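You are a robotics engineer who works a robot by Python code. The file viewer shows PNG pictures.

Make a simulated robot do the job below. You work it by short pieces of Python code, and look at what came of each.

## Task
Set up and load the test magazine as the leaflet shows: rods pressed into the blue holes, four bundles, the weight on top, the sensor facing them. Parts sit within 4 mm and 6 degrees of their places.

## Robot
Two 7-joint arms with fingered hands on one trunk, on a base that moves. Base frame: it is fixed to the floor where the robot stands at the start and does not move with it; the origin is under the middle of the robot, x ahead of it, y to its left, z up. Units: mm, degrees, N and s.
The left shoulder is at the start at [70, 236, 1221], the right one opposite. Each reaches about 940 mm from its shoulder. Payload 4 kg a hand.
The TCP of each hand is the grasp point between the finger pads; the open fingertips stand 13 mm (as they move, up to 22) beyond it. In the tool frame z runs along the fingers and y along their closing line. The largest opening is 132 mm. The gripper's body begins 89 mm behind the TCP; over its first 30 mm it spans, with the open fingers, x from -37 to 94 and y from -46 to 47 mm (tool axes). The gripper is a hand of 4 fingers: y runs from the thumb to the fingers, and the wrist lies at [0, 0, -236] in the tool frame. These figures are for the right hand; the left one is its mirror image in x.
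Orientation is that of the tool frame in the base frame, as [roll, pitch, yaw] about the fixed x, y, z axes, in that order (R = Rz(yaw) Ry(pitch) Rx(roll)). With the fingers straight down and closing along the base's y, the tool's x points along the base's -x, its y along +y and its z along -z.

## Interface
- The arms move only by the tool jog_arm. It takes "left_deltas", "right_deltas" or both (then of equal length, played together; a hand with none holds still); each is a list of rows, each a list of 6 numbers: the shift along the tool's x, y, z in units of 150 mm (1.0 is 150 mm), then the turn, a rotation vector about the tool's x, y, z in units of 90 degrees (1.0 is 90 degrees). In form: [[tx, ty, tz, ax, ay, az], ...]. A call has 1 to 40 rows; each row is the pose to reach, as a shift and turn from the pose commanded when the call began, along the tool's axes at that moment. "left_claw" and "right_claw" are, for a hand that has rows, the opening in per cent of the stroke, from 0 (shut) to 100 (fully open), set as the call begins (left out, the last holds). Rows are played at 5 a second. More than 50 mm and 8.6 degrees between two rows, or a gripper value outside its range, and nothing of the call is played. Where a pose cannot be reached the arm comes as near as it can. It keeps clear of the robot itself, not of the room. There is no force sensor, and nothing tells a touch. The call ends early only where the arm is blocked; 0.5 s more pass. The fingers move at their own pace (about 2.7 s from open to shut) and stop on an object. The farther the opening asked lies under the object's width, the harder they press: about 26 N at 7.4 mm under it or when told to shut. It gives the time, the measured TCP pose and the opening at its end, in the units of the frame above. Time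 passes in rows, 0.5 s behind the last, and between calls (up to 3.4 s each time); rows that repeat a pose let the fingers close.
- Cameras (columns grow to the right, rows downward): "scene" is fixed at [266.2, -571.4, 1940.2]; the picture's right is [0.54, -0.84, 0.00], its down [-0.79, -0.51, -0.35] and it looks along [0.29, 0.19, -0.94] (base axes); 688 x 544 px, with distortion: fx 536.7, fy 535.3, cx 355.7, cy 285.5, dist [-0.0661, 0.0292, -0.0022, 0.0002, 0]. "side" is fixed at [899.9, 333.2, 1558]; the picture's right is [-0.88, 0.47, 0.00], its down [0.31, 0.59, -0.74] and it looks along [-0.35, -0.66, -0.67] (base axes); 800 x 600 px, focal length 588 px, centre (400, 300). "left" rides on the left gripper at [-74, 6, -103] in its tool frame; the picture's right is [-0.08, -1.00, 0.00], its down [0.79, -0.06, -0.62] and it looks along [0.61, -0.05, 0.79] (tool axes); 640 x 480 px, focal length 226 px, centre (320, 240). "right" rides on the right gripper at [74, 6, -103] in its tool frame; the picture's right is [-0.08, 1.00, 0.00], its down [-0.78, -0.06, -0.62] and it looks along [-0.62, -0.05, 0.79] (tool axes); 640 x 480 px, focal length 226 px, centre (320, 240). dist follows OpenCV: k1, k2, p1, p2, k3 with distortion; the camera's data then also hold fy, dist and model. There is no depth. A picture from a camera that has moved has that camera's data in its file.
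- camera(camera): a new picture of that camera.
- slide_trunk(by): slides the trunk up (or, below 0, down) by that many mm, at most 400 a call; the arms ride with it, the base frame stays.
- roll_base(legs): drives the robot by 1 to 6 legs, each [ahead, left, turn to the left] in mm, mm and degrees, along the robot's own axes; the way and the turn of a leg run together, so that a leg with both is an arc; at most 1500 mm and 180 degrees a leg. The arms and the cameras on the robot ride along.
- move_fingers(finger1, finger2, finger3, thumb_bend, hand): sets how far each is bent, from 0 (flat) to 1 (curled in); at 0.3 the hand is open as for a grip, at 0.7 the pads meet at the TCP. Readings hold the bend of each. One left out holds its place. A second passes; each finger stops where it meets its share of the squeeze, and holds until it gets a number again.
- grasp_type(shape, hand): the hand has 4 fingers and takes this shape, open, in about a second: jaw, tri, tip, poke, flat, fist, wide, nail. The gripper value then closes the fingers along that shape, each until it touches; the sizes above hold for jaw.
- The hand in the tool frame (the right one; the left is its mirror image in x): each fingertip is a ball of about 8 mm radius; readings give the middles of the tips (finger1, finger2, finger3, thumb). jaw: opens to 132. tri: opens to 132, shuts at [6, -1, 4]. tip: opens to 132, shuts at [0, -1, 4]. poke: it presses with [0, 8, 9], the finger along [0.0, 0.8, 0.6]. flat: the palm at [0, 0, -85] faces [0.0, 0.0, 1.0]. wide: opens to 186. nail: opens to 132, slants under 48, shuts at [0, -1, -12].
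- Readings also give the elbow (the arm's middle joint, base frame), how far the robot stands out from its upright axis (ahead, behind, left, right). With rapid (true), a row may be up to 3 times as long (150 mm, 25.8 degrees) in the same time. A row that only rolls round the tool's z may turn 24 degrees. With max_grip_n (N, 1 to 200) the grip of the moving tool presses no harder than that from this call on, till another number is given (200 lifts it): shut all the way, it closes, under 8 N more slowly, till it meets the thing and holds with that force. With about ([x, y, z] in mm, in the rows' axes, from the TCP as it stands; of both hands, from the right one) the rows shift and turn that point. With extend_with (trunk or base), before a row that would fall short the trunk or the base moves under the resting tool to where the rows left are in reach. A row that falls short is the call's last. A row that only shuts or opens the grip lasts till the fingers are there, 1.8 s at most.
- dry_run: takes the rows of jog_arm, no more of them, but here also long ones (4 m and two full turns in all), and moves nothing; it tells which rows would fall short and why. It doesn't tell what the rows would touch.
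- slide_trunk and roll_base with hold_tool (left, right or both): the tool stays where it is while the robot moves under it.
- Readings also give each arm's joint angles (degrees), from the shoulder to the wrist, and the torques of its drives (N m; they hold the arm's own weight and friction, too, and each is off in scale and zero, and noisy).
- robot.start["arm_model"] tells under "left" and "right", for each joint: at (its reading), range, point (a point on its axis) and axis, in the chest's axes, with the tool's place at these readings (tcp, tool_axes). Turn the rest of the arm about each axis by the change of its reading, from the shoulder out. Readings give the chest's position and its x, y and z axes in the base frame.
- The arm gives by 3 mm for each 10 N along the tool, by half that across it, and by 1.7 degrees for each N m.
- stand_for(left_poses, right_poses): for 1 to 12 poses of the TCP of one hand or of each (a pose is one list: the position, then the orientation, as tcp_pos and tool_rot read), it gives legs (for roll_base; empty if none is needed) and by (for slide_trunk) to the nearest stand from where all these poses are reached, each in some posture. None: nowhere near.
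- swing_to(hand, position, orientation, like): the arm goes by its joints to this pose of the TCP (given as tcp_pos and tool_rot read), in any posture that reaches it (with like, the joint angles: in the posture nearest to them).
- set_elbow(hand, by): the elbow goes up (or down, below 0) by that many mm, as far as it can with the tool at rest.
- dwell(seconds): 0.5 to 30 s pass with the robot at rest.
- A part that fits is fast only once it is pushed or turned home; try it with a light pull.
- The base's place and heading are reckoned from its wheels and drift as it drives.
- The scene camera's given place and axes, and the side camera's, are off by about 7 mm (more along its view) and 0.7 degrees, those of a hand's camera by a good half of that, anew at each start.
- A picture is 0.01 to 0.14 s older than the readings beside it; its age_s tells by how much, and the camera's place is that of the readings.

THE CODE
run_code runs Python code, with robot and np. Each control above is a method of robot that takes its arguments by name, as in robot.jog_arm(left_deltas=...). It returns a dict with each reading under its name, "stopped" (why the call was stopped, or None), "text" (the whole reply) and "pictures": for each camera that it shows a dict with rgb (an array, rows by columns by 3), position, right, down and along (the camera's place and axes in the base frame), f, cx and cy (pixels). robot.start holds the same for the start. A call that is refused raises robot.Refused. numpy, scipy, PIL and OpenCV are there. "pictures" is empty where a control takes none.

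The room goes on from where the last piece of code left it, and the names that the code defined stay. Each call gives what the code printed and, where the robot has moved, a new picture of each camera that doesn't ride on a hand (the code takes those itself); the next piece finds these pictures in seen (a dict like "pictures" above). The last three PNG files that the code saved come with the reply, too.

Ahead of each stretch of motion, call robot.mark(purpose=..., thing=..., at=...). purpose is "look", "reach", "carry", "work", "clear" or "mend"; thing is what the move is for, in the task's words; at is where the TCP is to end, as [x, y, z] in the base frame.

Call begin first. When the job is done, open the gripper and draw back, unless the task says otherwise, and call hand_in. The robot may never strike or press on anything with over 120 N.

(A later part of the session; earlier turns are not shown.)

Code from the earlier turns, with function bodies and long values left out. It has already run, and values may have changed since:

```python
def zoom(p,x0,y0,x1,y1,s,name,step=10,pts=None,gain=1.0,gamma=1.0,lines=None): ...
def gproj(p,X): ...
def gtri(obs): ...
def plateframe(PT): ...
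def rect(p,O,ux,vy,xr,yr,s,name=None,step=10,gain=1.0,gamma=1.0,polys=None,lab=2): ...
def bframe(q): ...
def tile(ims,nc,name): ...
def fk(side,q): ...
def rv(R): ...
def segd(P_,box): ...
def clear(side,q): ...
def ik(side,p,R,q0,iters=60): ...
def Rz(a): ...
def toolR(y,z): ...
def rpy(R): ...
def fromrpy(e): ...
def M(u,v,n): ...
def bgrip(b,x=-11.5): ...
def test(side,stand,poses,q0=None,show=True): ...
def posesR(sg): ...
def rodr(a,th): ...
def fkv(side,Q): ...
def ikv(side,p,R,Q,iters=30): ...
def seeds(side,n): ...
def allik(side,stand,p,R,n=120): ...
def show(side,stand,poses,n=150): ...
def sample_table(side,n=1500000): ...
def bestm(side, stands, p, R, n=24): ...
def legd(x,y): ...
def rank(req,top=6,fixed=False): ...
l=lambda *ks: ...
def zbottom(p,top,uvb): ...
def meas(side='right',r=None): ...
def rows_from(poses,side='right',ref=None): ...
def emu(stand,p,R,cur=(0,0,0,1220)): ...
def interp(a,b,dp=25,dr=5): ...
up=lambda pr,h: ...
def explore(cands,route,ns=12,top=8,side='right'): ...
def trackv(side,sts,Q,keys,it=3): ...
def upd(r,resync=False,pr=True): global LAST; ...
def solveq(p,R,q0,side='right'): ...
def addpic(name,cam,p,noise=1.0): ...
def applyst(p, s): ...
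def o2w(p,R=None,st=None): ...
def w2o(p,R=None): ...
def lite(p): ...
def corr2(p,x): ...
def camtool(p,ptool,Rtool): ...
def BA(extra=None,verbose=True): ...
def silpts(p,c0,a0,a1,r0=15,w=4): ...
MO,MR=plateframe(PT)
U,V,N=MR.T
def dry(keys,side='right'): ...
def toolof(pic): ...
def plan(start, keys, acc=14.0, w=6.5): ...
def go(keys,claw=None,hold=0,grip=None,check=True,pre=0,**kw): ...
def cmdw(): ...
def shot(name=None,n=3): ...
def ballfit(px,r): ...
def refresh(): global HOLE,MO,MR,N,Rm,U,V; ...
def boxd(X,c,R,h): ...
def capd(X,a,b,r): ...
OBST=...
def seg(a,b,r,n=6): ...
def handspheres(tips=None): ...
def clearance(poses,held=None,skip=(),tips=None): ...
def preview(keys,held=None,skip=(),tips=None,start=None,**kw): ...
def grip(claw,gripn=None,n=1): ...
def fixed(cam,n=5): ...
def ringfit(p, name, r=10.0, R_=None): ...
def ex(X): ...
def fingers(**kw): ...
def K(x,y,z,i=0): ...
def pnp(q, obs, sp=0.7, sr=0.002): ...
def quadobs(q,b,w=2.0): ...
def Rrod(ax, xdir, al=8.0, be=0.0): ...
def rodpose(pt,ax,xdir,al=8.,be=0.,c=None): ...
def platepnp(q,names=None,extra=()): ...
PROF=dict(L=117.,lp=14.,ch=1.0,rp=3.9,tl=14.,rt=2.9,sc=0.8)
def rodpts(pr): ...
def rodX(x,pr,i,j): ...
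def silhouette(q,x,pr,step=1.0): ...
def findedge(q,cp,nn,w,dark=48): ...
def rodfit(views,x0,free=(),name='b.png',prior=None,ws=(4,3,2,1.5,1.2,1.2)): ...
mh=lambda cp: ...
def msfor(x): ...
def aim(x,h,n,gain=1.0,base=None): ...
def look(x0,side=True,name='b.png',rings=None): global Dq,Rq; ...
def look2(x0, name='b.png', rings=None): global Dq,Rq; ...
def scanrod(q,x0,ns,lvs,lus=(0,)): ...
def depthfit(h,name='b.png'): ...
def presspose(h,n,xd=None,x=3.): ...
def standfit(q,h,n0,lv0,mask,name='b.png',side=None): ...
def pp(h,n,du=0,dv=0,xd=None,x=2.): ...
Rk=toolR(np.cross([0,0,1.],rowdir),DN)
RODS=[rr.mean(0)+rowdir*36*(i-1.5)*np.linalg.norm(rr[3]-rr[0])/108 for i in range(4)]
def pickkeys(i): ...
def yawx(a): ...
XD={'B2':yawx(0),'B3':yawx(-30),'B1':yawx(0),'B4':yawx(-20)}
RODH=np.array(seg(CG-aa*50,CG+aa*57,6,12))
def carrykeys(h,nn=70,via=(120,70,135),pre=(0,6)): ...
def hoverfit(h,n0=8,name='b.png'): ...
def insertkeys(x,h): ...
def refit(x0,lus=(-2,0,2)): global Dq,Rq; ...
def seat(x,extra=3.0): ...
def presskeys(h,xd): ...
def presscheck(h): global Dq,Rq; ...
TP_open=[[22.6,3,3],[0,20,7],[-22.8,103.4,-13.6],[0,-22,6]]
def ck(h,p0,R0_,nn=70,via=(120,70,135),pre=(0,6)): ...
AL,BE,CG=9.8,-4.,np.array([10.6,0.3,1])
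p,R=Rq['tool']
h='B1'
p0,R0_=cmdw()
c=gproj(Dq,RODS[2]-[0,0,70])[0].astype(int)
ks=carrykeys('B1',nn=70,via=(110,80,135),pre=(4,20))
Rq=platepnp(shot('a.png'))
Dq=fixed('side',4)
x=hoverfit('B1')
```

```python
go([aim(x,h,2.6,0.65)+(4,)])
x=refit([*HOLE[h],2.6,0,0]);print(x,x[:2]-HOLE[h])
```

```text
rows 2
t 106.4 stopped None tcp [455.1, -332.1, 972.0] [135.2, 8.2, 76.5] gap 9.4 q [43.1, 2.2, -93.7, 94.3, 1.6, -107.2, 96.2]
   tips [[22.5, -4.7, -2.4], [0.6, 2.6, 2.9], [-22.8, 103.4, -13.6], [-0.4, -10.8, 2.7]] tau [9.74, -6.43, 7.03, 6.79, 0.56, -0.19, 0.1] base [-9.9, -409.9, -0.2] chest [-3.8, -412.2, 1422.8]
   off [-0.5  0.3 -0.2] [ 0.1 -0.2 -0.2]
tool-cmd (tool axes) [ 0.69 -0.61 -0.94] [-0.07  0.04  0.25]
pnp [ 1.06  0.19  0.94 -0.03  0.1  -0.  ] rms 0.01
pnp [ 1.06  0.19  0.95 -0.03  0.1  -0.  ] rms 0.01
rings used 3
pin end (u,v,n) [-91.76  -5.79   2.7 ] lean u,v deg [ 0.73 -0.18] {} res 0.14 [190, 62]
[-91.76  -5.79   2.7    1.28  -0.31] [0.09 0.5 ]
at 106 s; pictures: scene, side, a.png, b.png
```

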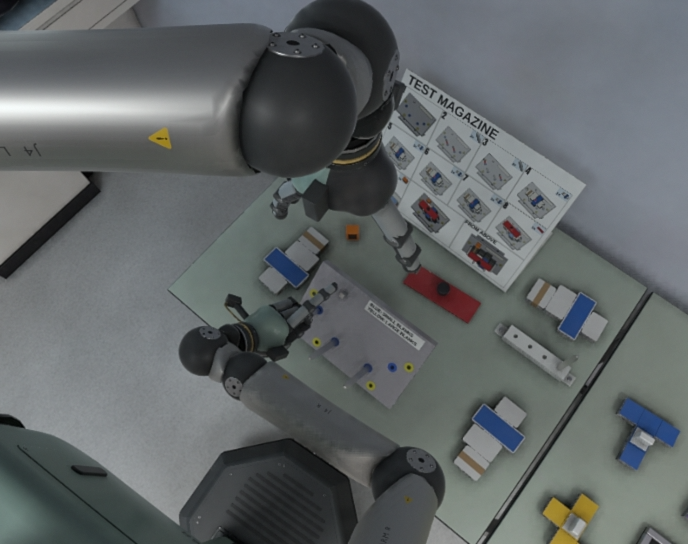

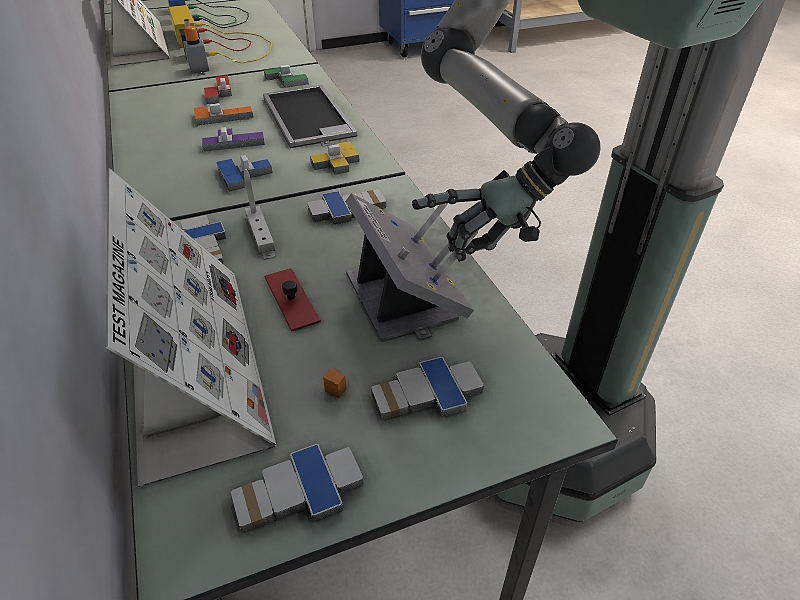

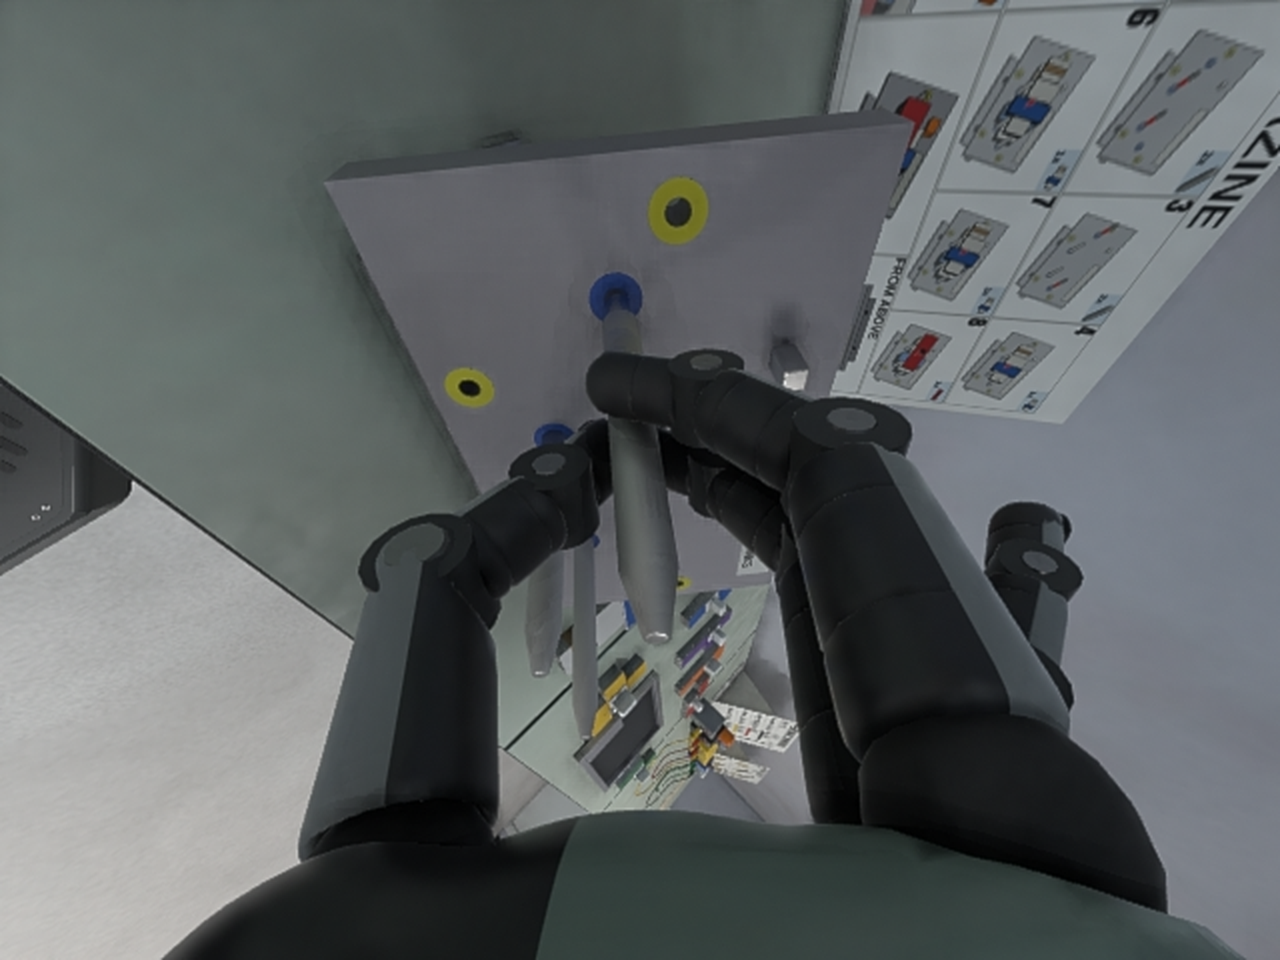

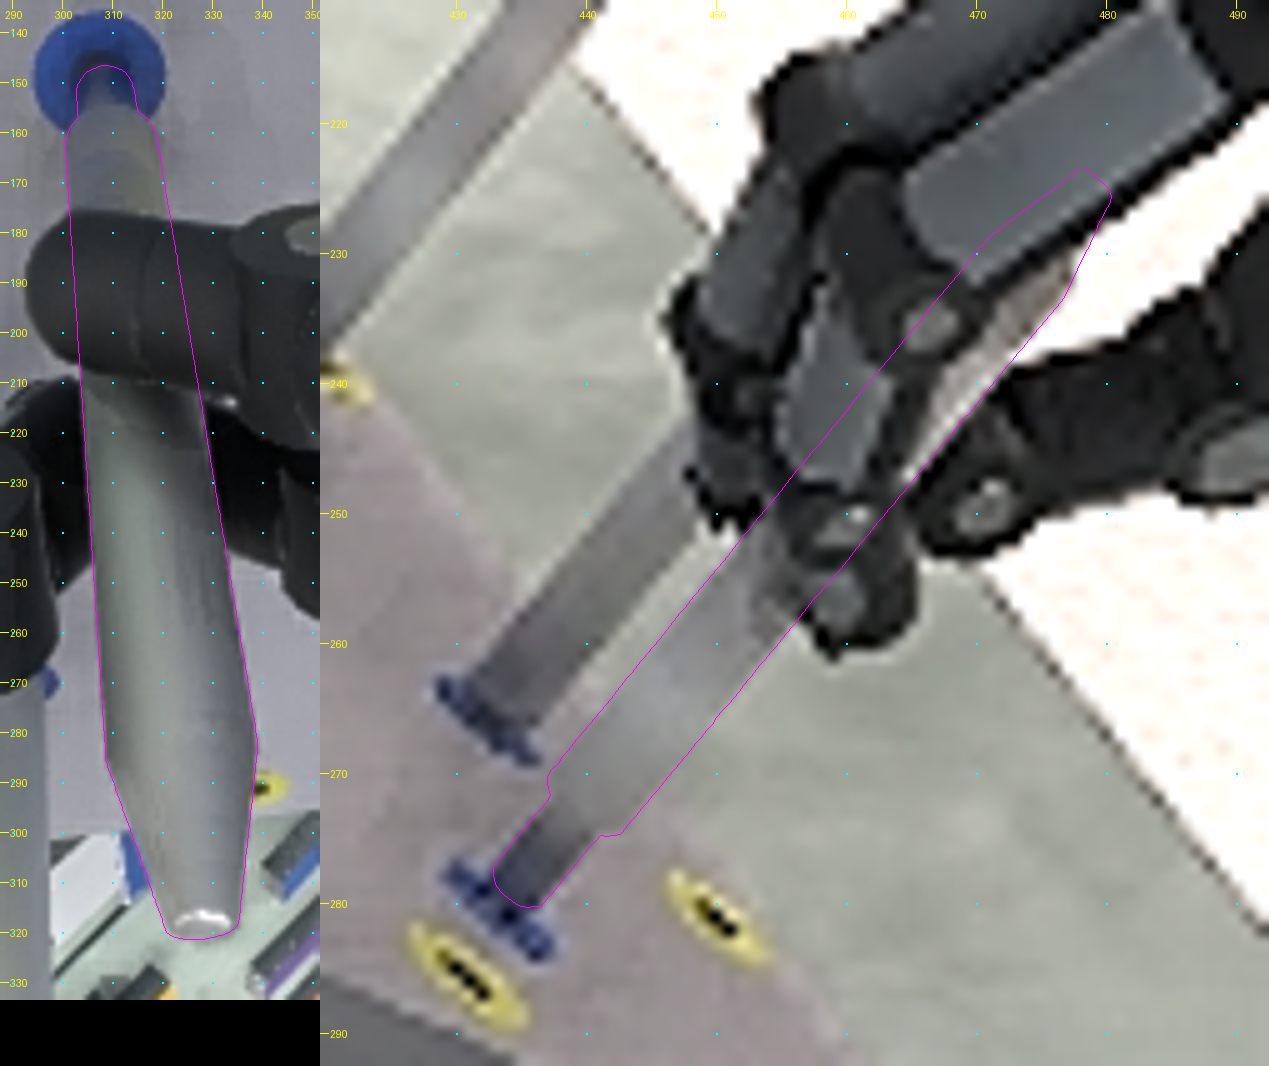

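```python
p0,R0_=cmdw()
go([(p0+U*0.15-V*0.55-N*8,R0_,2.8)])
Rq=platepnp(shot('a.png'));Dq=fixed('side',4)
print('hand-cmd',(Rq['tool'][0]-cmdw()[0])@MR)
x=refit([*HOLE[h],-5,0,0]);print(x,x[:2]-HOLE[h])
```

```text
rows 3
t 107.3 stopped None tcp [460.0, -332.0, 966.7] [135.3, 8.1, 76.7] gap 9.4 q [43.0, 2.2, -93.8, 93.0, 1.6, -106.0, 96.2]
   tips [[22.5, -4.7, -2.4], [0.5, 0.8, 2.0], [-22.8, 103.4, -13.6], [-0.4, -10.8, 2.7]] tau [10.08, -6.54, 7.07, 5.0, 0.52, -0.08, 0.07] base [-9.9, -409.9, -0.2] chest [-5.0, -412.6, 1423.2]
   off [-0.3  1.1  0.9] [ 0.2 -0.1 -0. ]
tool-cmd (tool axes) [-0.13 -0.12 -1.27] [-0.11  0.2   0.19]
pnp [ 0.73 -0.1  -0.22  0.01  0.04  0.  ] rms 0.03
pnp [ 0.74 -0.1  -0.22  0.01  0.04  0.  ] rms 0.03
rings used 3
hand-cmd [-0.3   0.61  1.4 ]
tool-cmd (tool axes) [-0.13 -0.12 -1.27] [-0.11  0.2   0.19]
pnp [ 0.74 -0.11 -0.21  0.01  0.04  0.  ] rms 0.03
pnp [ 0.74 -0.11 -0.19  0.01  0.04  0.01] rms 0.03
rings used 3
pin end (u,v,n) [-91.41  -6.55  -3.64] lean u,v deg [ 0.13 -0.28] {} res 0.14 [190, 69]
[-91.41  -6.55  -3.64   0.23  -0.48] [ 0.44 -0.26]
at 107 s; pictures: scene, side, a.png, b.png
```

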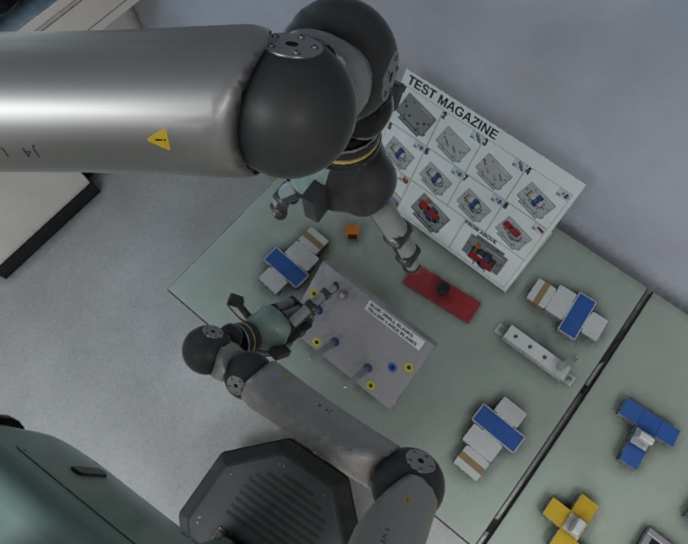

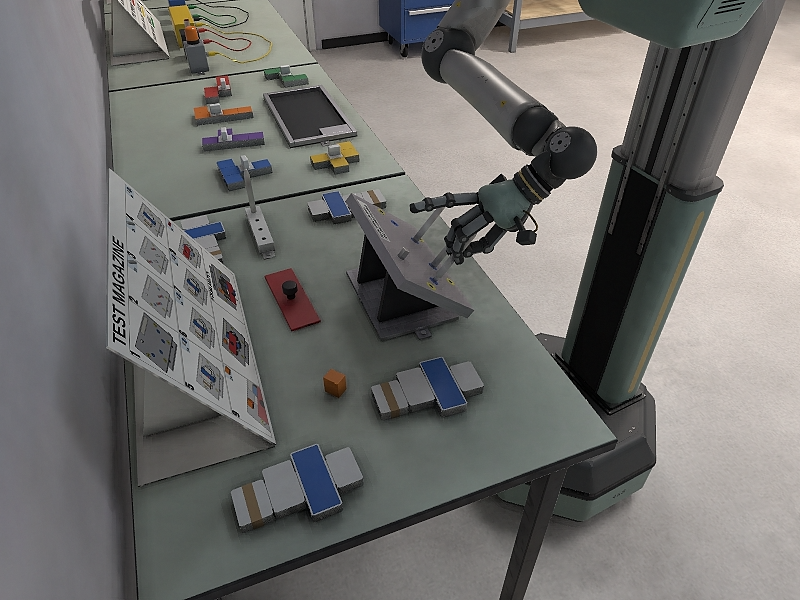

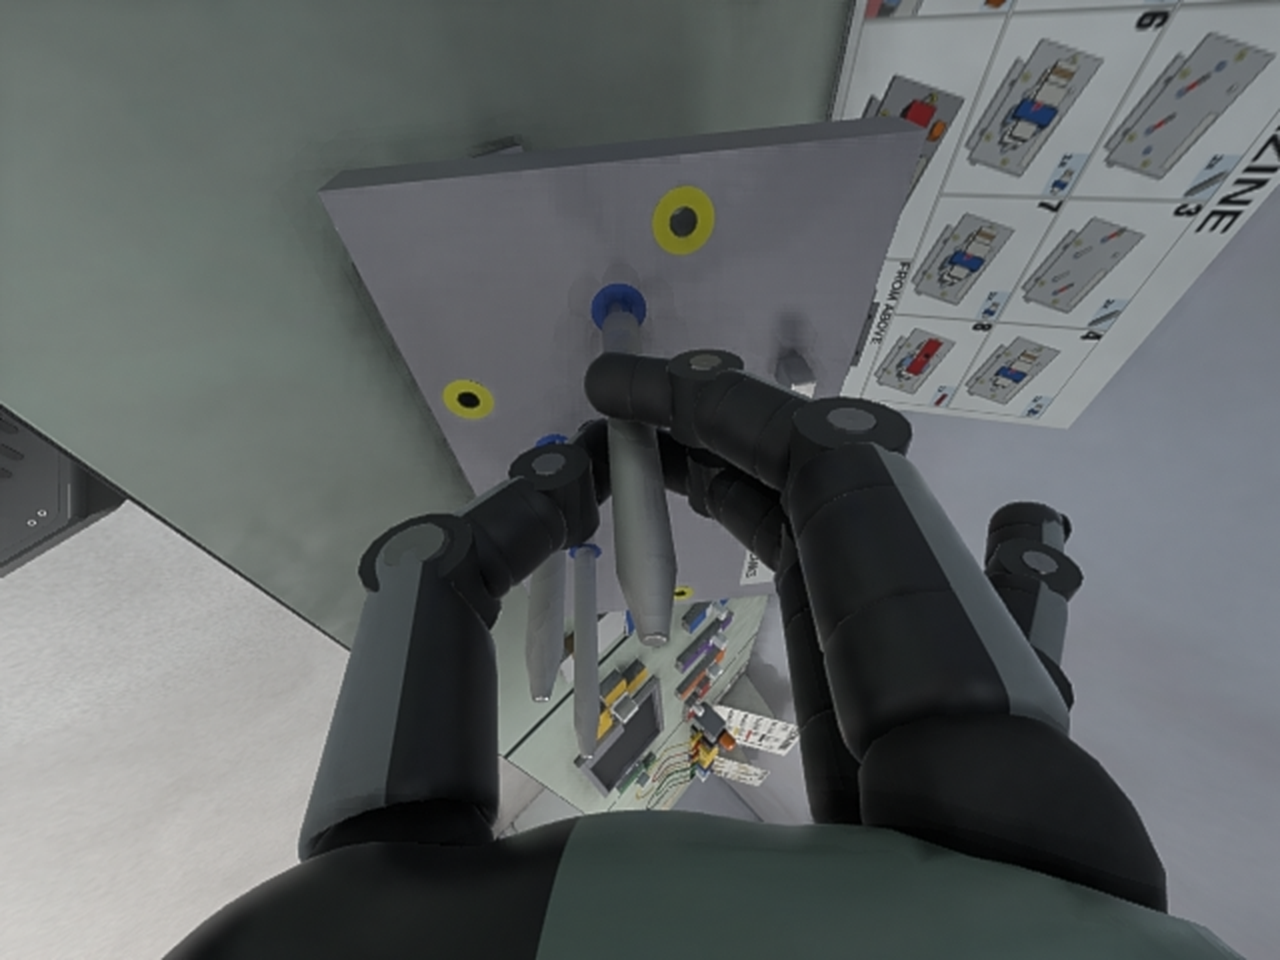

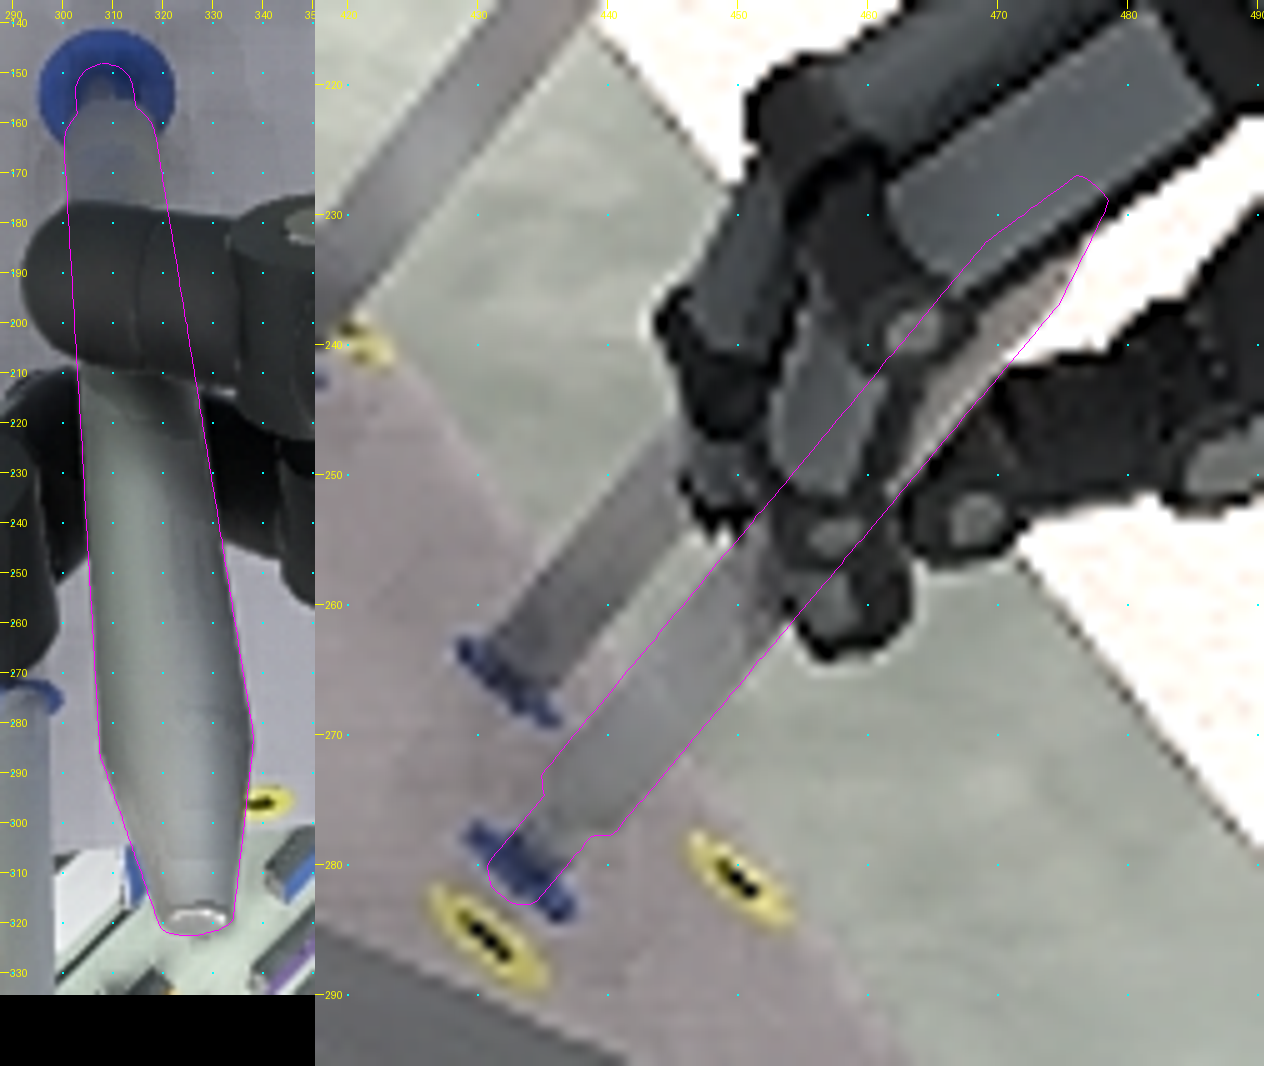

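```python
go(seat(x,2.5))
Rq=platepnp(shot('a.png'));Dq=fixed('side',4)
print('hand-cmd',(Rq['tool'][0]-cmdw()[0])@MR)
x=depthfit(h);print(x,x[:2]-HOLE[h])
```

```text
rows 3
t 108.4 stopped None tcp [464.0, -333.3, 961.1] [135.3, 8.1, 76.7] gap 9.4 q [43.0, 2.2, -93.7, 91.8, 1.7, -104.6, 96.1]
   tips [[22.8, -5.4, -3.2], [0.5, 0.8, 2.0], [-22.8, 103.4, -13.6], [-0.4, -10.8, 2.7]] tau [9.75, -4.03, 7.06, 3.74, 0.51, 0.04, -0.02] base [-10.0, -409.9, -0.2] chest [-5.0, -411.6, 1423.0]
   off [-1.7  0.2  1.4] [ 0.2 -0.1 -0. ]
tool-cmd (tool axes) [ 0.6   0.39 -1.53] [-0.05  0.1   0.23]
pnp [ 0.12  0.8   0.2  -0.05  0.01 -0.01] rms 0.0
pnp [ 0.1   0.79  0.22 -0.05  0.01 -0.01] rms 0.0
rings used 2
hand-cmd [-0.12  0.31  1.94]
scan [-91.85  -6.29  -9.     0.    -1.4 ]
pin end (u,v,n) [-91.81  -6.36  -9.77] lean u,v deg [ 0.56 -0.85] {} res 0.13 [188, 31]
[-91.81  -6.36  -9.77   0.97  -1.48] [ 0.04 -0.07]
at 108 s; pictures: scene, side, a.png, b.png
```

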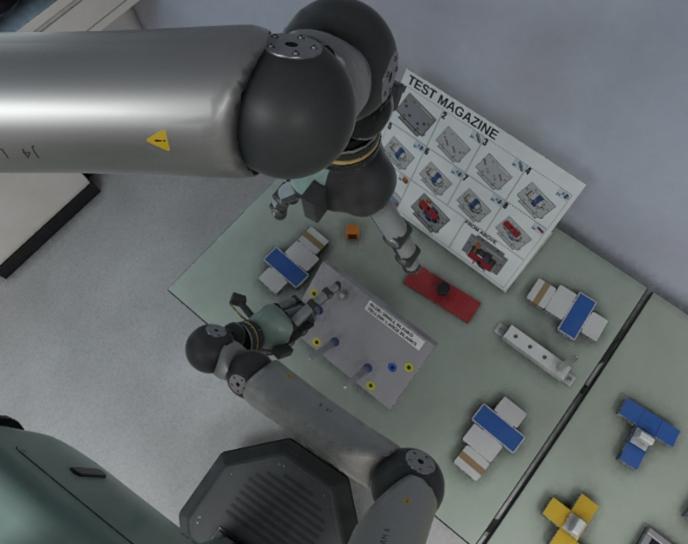

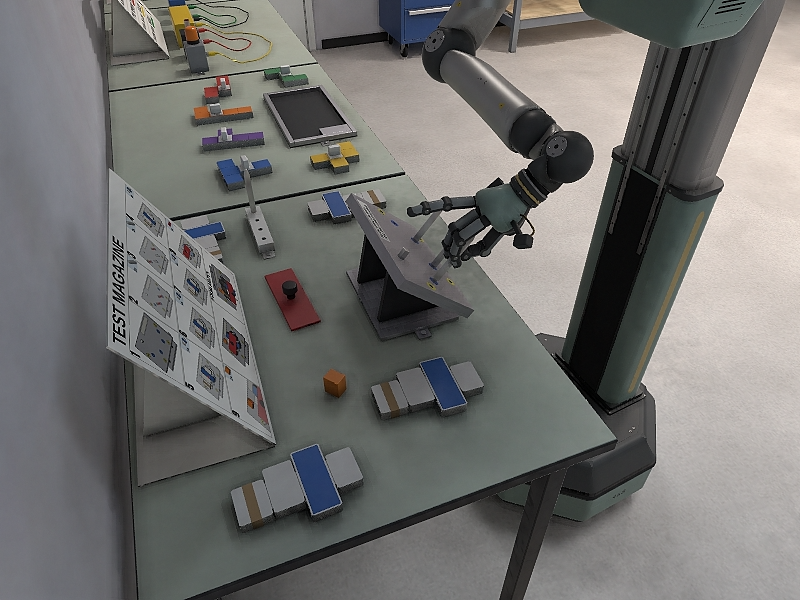

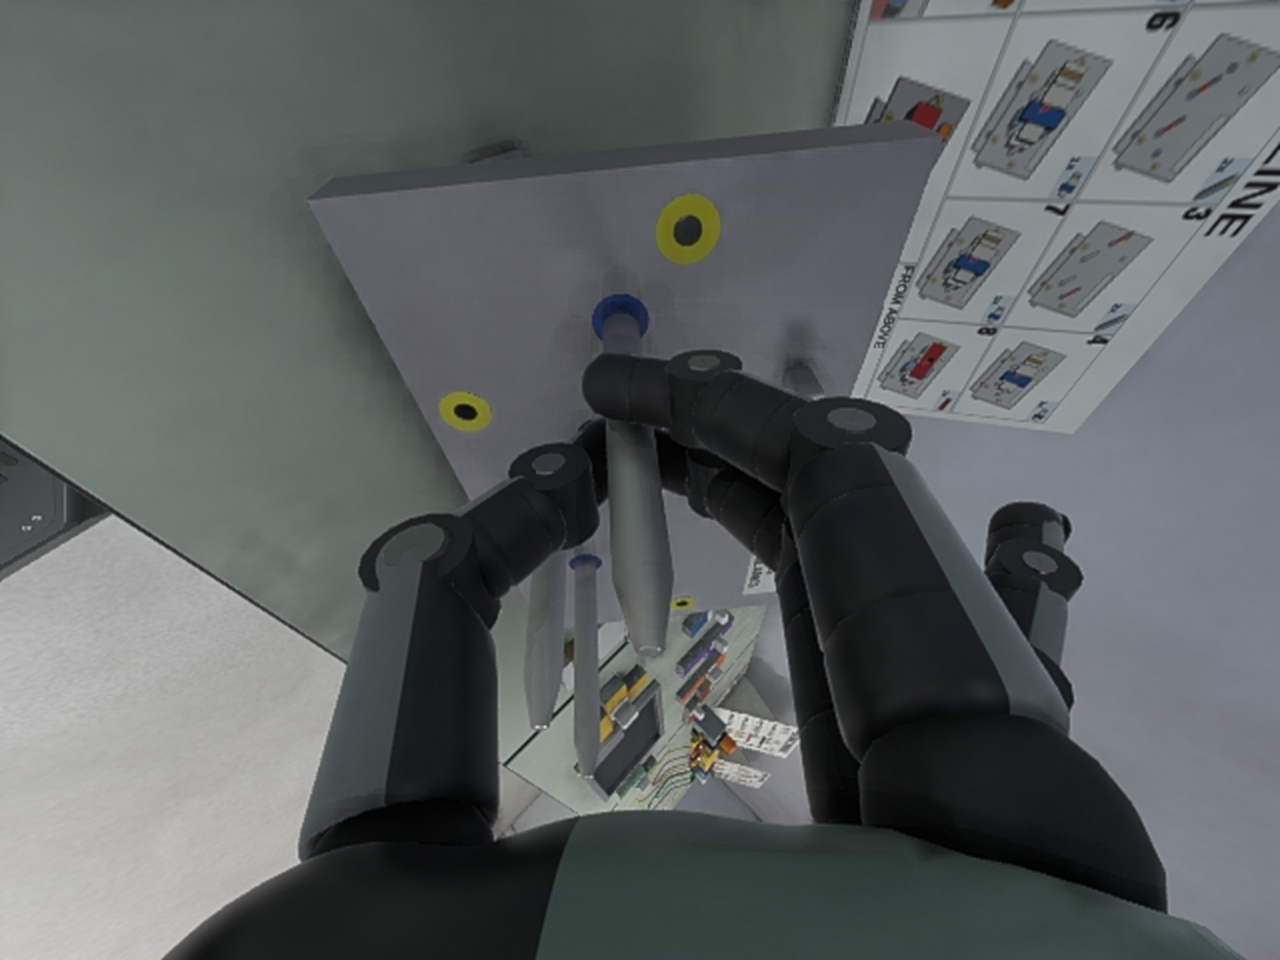

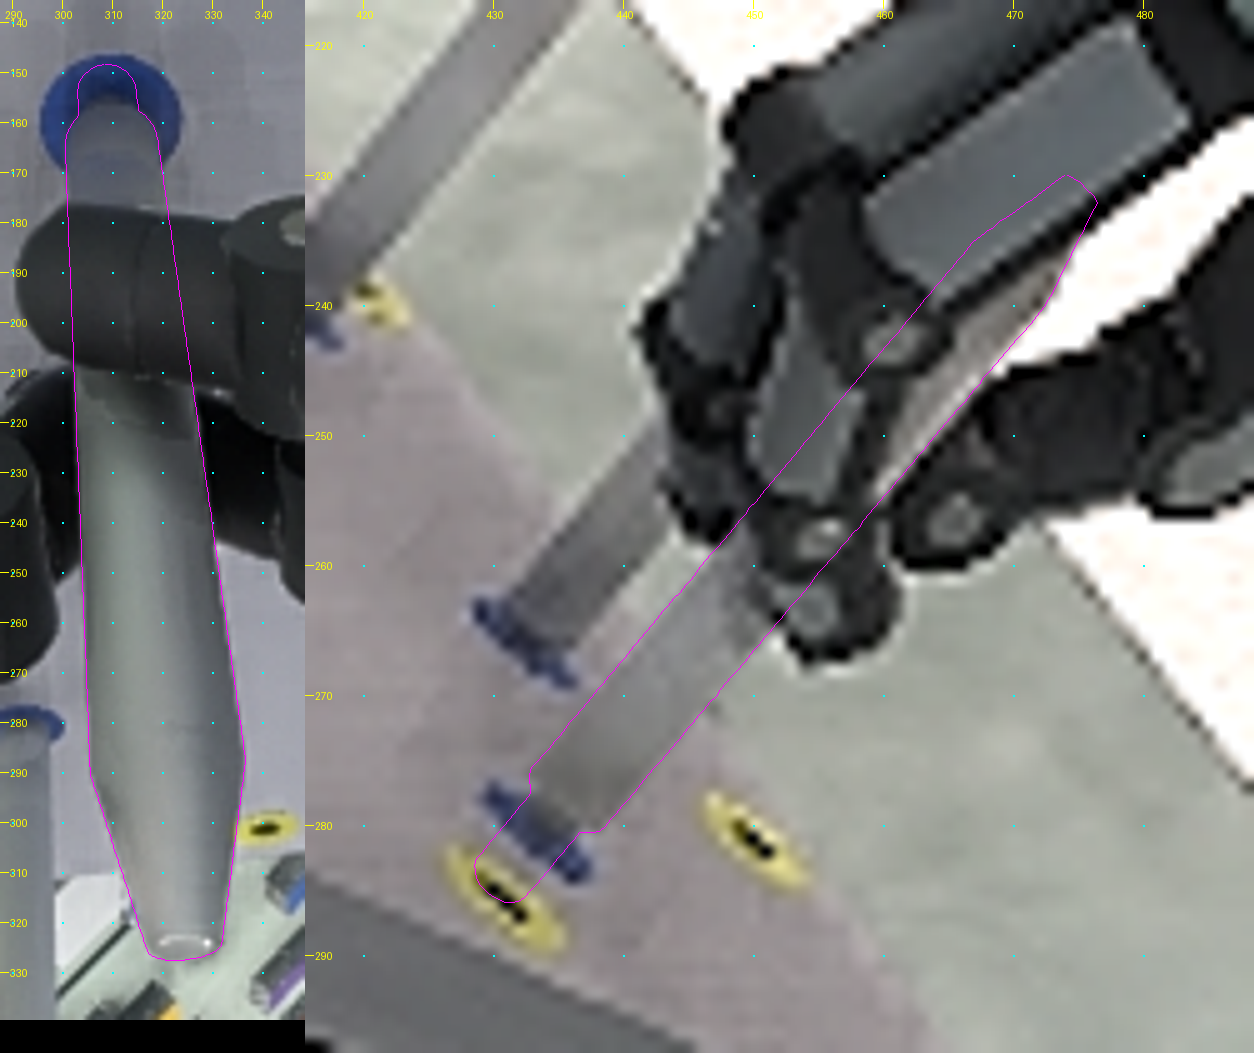

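```python
robot.mark(purpose='work',thing='press the rod home in blue hole B1',at=[float(v) for v in pp(h,3,1.2,0.8,XD[h])[0]])
upd(robot.grasp_type(shape='wide',hand='right'))
go(presskeys(h,XD[h]),hold=1)
print(presscheck(h))
```

```text
t 109.3 stopped None tcp [465.6, -332.7, 959.9] [135.3, 8.3, 76.5] gap 72.8 q [43.0, 2.2, -93.8, 91.6, 1.7, -104.5, 96.2]
   tips [[23.3, 45.8, 6.5], [0.1, 44.6, 4.3], [-23.5, 45.8, 5.3], [0.4, -44.7, 4.5]] tau [10.18, -7.15, 6.81, 5.75, 0.49, -0.11, 0.06] base [-9.9, -409.9, -0.2] chest [-3.8, -411.5, 1422.7]
rows 13
t 112.5 stopped None tcp [489.0, -324.4, 928.2] [140.0, -0.4, 83.9] gap 186.0 q [39.7, 7.7, -88.3, 91.5, 1.3, -87.5, 91.9]
   tips [[23.3, 102.3, -13.0], [-0.5, 102.2, -12.4], [-22.5, 102.2, -12.8], [0.2, -102.7, -15.9]] tau [10.36, 1.15, 6.78, 0.09, 0.55, 0.12, 0.03] base [-10.0, -409.9, -0.2] chest [-8.3, -411.6, 1422.4]
   off [-7.2  3.6  4.4] [ 0.4 -0.1  0.1]
tool-cmd (tool axes) [ 2.33 -0.82 -7.6 ] [0.04 0.3  0.11]
pnp [ 0.5   0.03 -0.28  0.02 -0.01  0.07] rms 0.02
pnp [ 0.5   0.04 -0.28  0.02 -0.01  0.08] rms 0.02
rings used 3
hand in plate [-91.12  -5.82  10.81] hand-cmd [-2.47 -0.32  7.81]
depth -14.86 lean [-0.47 -0.47] 0.15 360
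[-91.79  -6.23 -14.86  -0.83  -0.82]
at 112 s; pictures: scene, side, a.png, c.png, b.png
```

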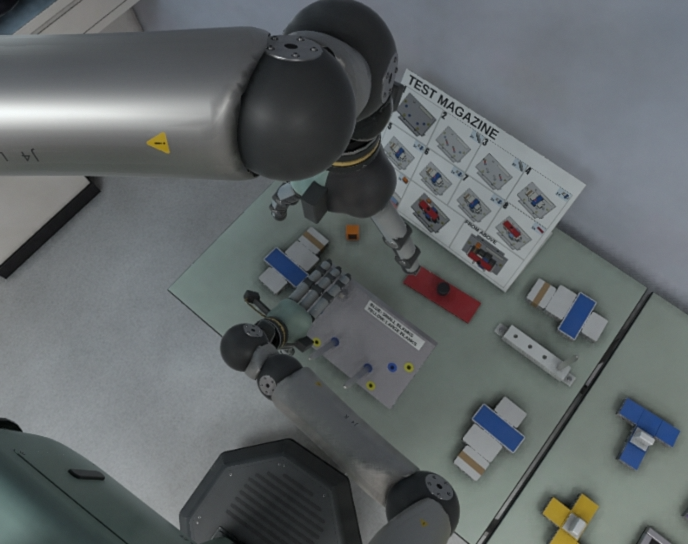

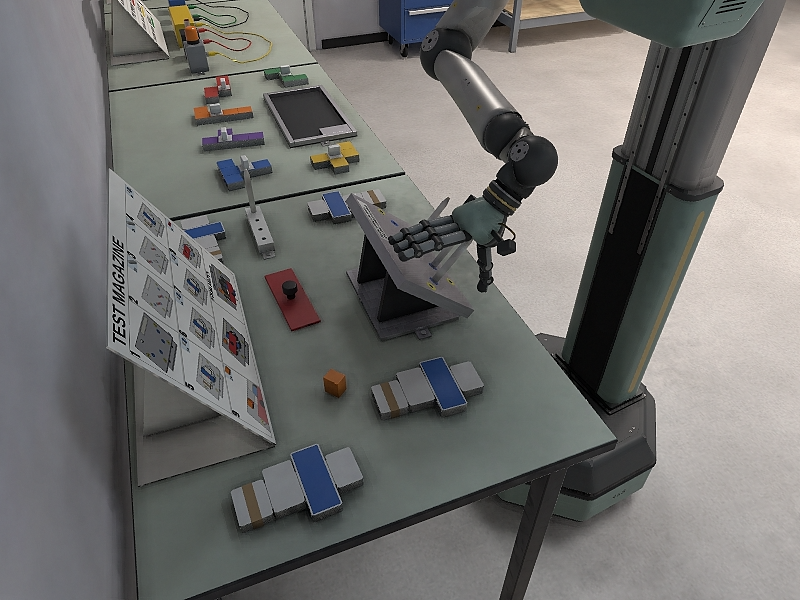

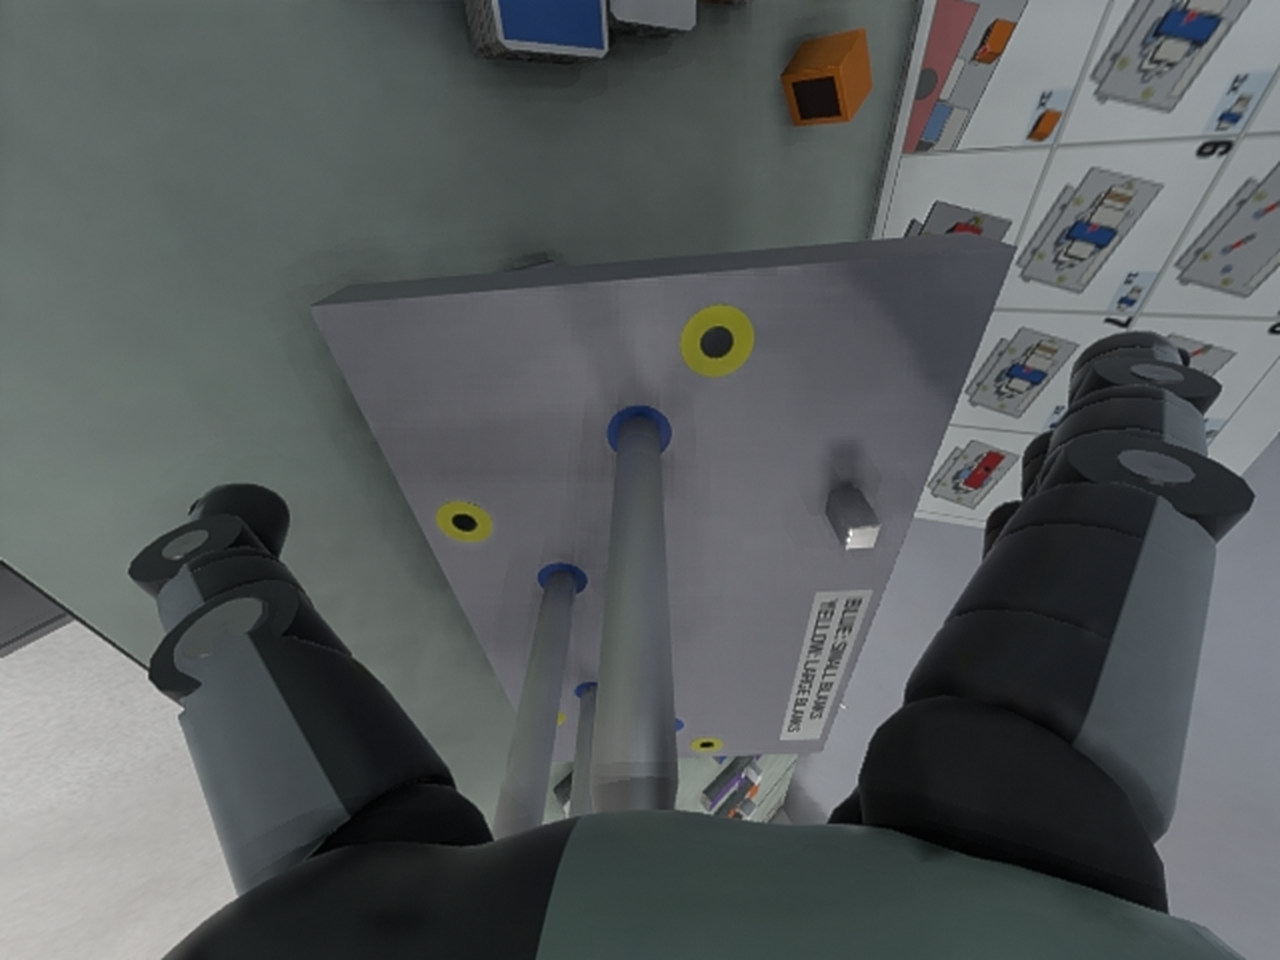

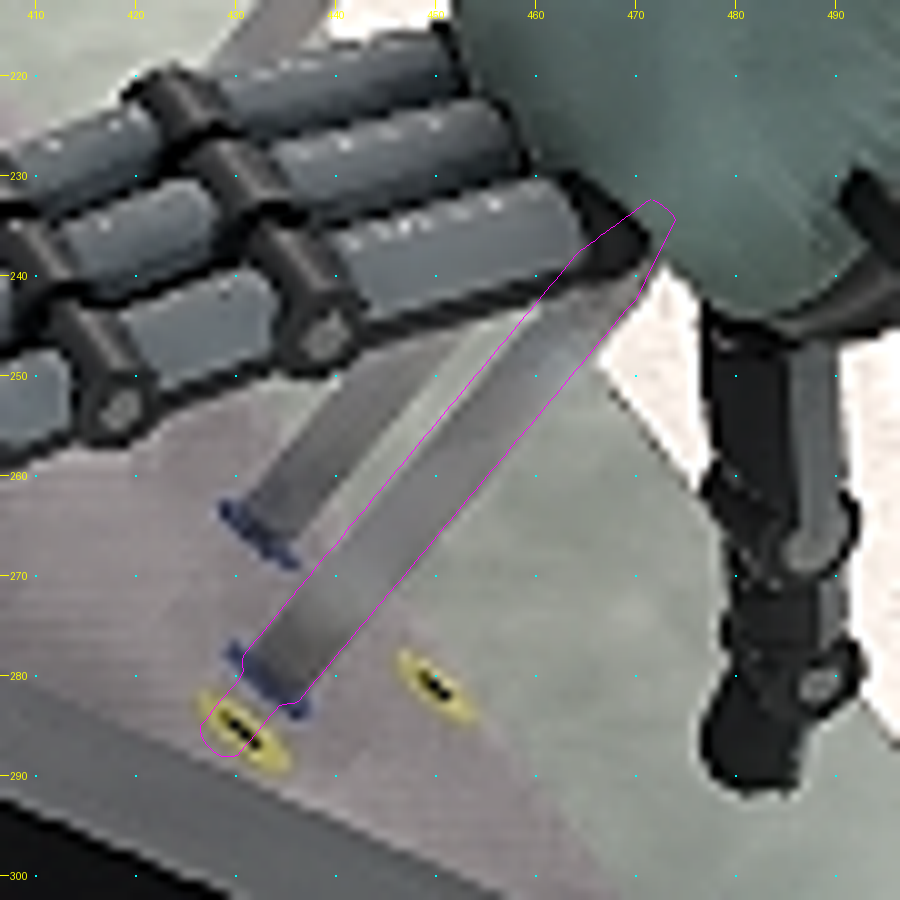

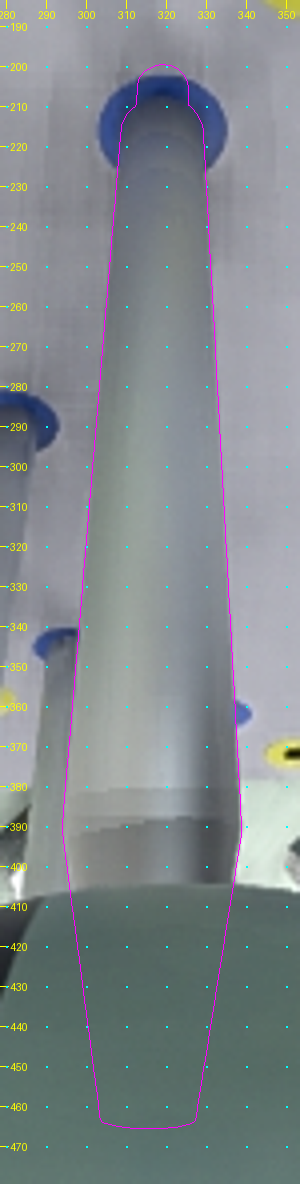

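```python
KEEP={'B1press':Rq}
xd=XD[h];OBST['rB1']=lambda X:capd(X,M(*HOLE['B1'],0),M(*HOLE['B1'],100),6)
ks0=[pp(h,25,0,0,xd)+(6,3),pp(h,105,0,0,xd)+(22,15),pp(h,134,18,10)+(22,)]
AL,BE,CG=9.,-2.,np.array([10.6,-0.3,1])
ks=pickkeys(3);ks[0]=rodpose(M(110,70,135),-N,-U,AL,BE)+(40,90)
AL,BE,CG=9.8,-4.,np.array([10.6,0.3,1])
preview(ks,None,('rack3',),TP_open,start=ks0[-1][:2]);preview(ks,None,('rack3',),[[23.3,54.6,10.5],[-0.4,55.3,9.9],[-22.8,103.4,-13.6],[-0.4,-53.6,11.1]],start=ks0[-1][:2])
dry([k[:2] for k in ks0+ks])
```

```text
clearance 23 rows {'hand:rB2': (28.9, 1), 'hand:rB1': (19.7, 0)}
clearance 23 rows {'hand:rB2': (9.2, 1), 'hand:rB3': (25.8, 3)}
every row is in reach
right fingertips at the last pose, as now bent (base frame): [[781.0, -787.0, 905.0], [777.0, -810.0, 908.0], [775.0, -832.0, 912.0], [574.0, -787.0, 904.0]]
at 112 s; pictures: scene, side
```

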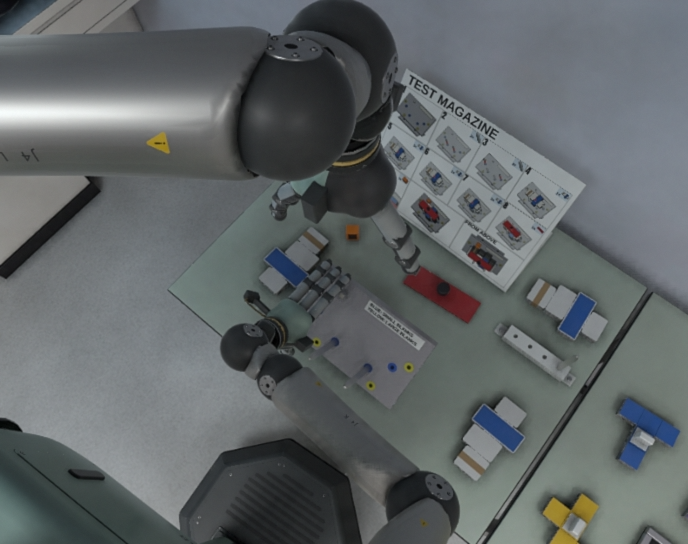

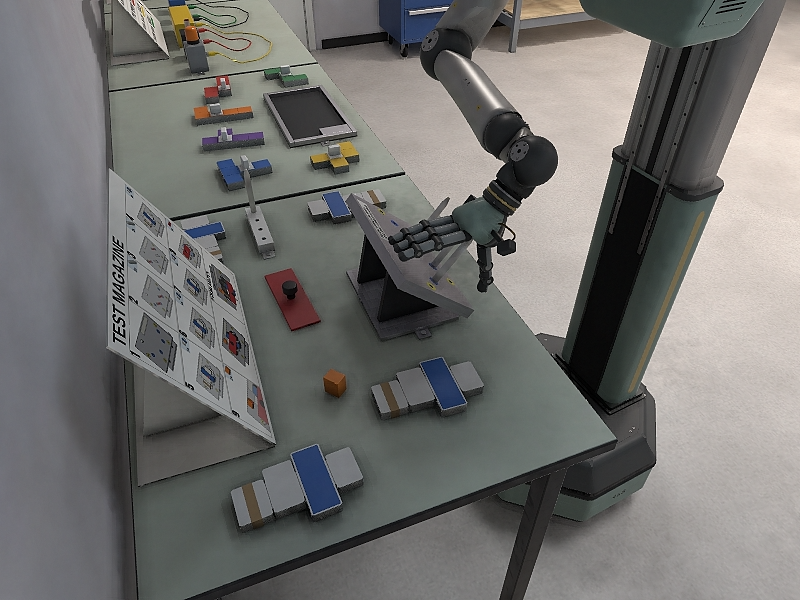

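```python
ks0[-1]=pp(h,137,22,18)+(22,)
robot.mark(purpose='clear',thing='rod in blue hole B1',at=[float(v) for v in ks0[-1][0]])
go(ks0)
robot.mark(purpose='reach',thing='fourth rod in the rack',at=[float(v) for v in ks[-1][0]])
fingers(finger1=0.75,finger2=0.63,thumb_bend=0.63)
go(ks)
Rq=shot('a.png');KEEP['rack3']=Rq
Dq=fixed('side',2);c=gproj(Dq,RODS[3]-[0,0,50])[0].astype(int)
p,R=Rq['tool'];print('rod in tool',(RODS[3]-[0,0,56]-p)@R)
zoom(Rq,200,100,440,340,4,'b.png',gain=1.3,lines=[gproj(Rq,np.array([RODS[3]+[s*6,0,-14],RODS[3]+[s*6,0,-100]])) for s in(-1,1)])
c=gproj(Dq,M(0,-20,40))[0].astype(int)
zoom(Dq,c[0]-70,c[1]-60,c[0]+70,c[1]+60,7,'c.png',gain=1.3,lines=[silhouette(Dq,np.array([*HOLE[k],-15,0,0]),PROF,.5)[0] for k in('B1','B2','B3')])
```

```text
rows 10
t 114.9 stopped None tcp [420.9, -340.7, 1038.2] [140.2, 0.0, 83.7] gap 186.0 q [40.1, 10.3, -86.4, 114.9, 1.9, -108.7, 89.5]
   tips [[23.3, 102.3, -13.0], [-0.5, 102.2, -12.4], [-22.5, 102.2, -12.8], [0.2, -102.7, -15.9]] tau [9.45, -5.17, 5.9, 6.66, 0.45, -0.06, 0.07] base [-9.9, -409.9, -0.2] chest [-4.4, -412.4, 1423.3]
   off [-0.6  0.1  0.7] [ 0.   0.2 -0.1]
t 116.2 stopped None tcp [421.0, -340.5, 1038.1] [140.0, 0.0, 83.7] gap 99.5 q [40.2, 10.3, -86.5, 114.8, 1.8, -108.7, 89.6]
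   tips [[23.5, 56.0, 10.8], [-0.6, 55.6, 10.1], [-22.5, 102.2, -12.8], [0.9, -56.0, 10.6]] tau [9.34, -4.86, 6.61, 6.74, 0.48, 0.03, 0.02] base [-9.9, -409.9, -0.2] chest [-4.4, -412.5, 1423.3]
   bend [0.4, 0.4, 0.02, 0.3]
rows 23
t 121.9 stopped None tcp [675.6, -800.0, 893.1] [178.2, 8.9, 83.5] gap 16.0 q [43.7, 9.0, -0.8, 39.6, 12.9, -81.5, -12.0]
   tips [[22.6, -1.0, -0.9], [-0.2, 19.8, 6.1], [-22.5, 102.2, -12.8], [-0.2, -21.1, 3.6]] tau [14.94, 3.71, -0.7, 8.54, 0.32, 0.02, -0.03] base [-9.9, -409.9, -0.2] chest [-3.6, -412.1, 1423.6]
   off [-0.6  1.   1. ] [0.1 0.2 0.1]
tool-cmd (tool axes) [ 0.32 -0.91 -0.85] [ 0.13  0.05 -0.19]
rod in tool [8.1  0.63 2.2 ]
at 122 s; pictures: scene, side, a.png, b.png, c.png
```

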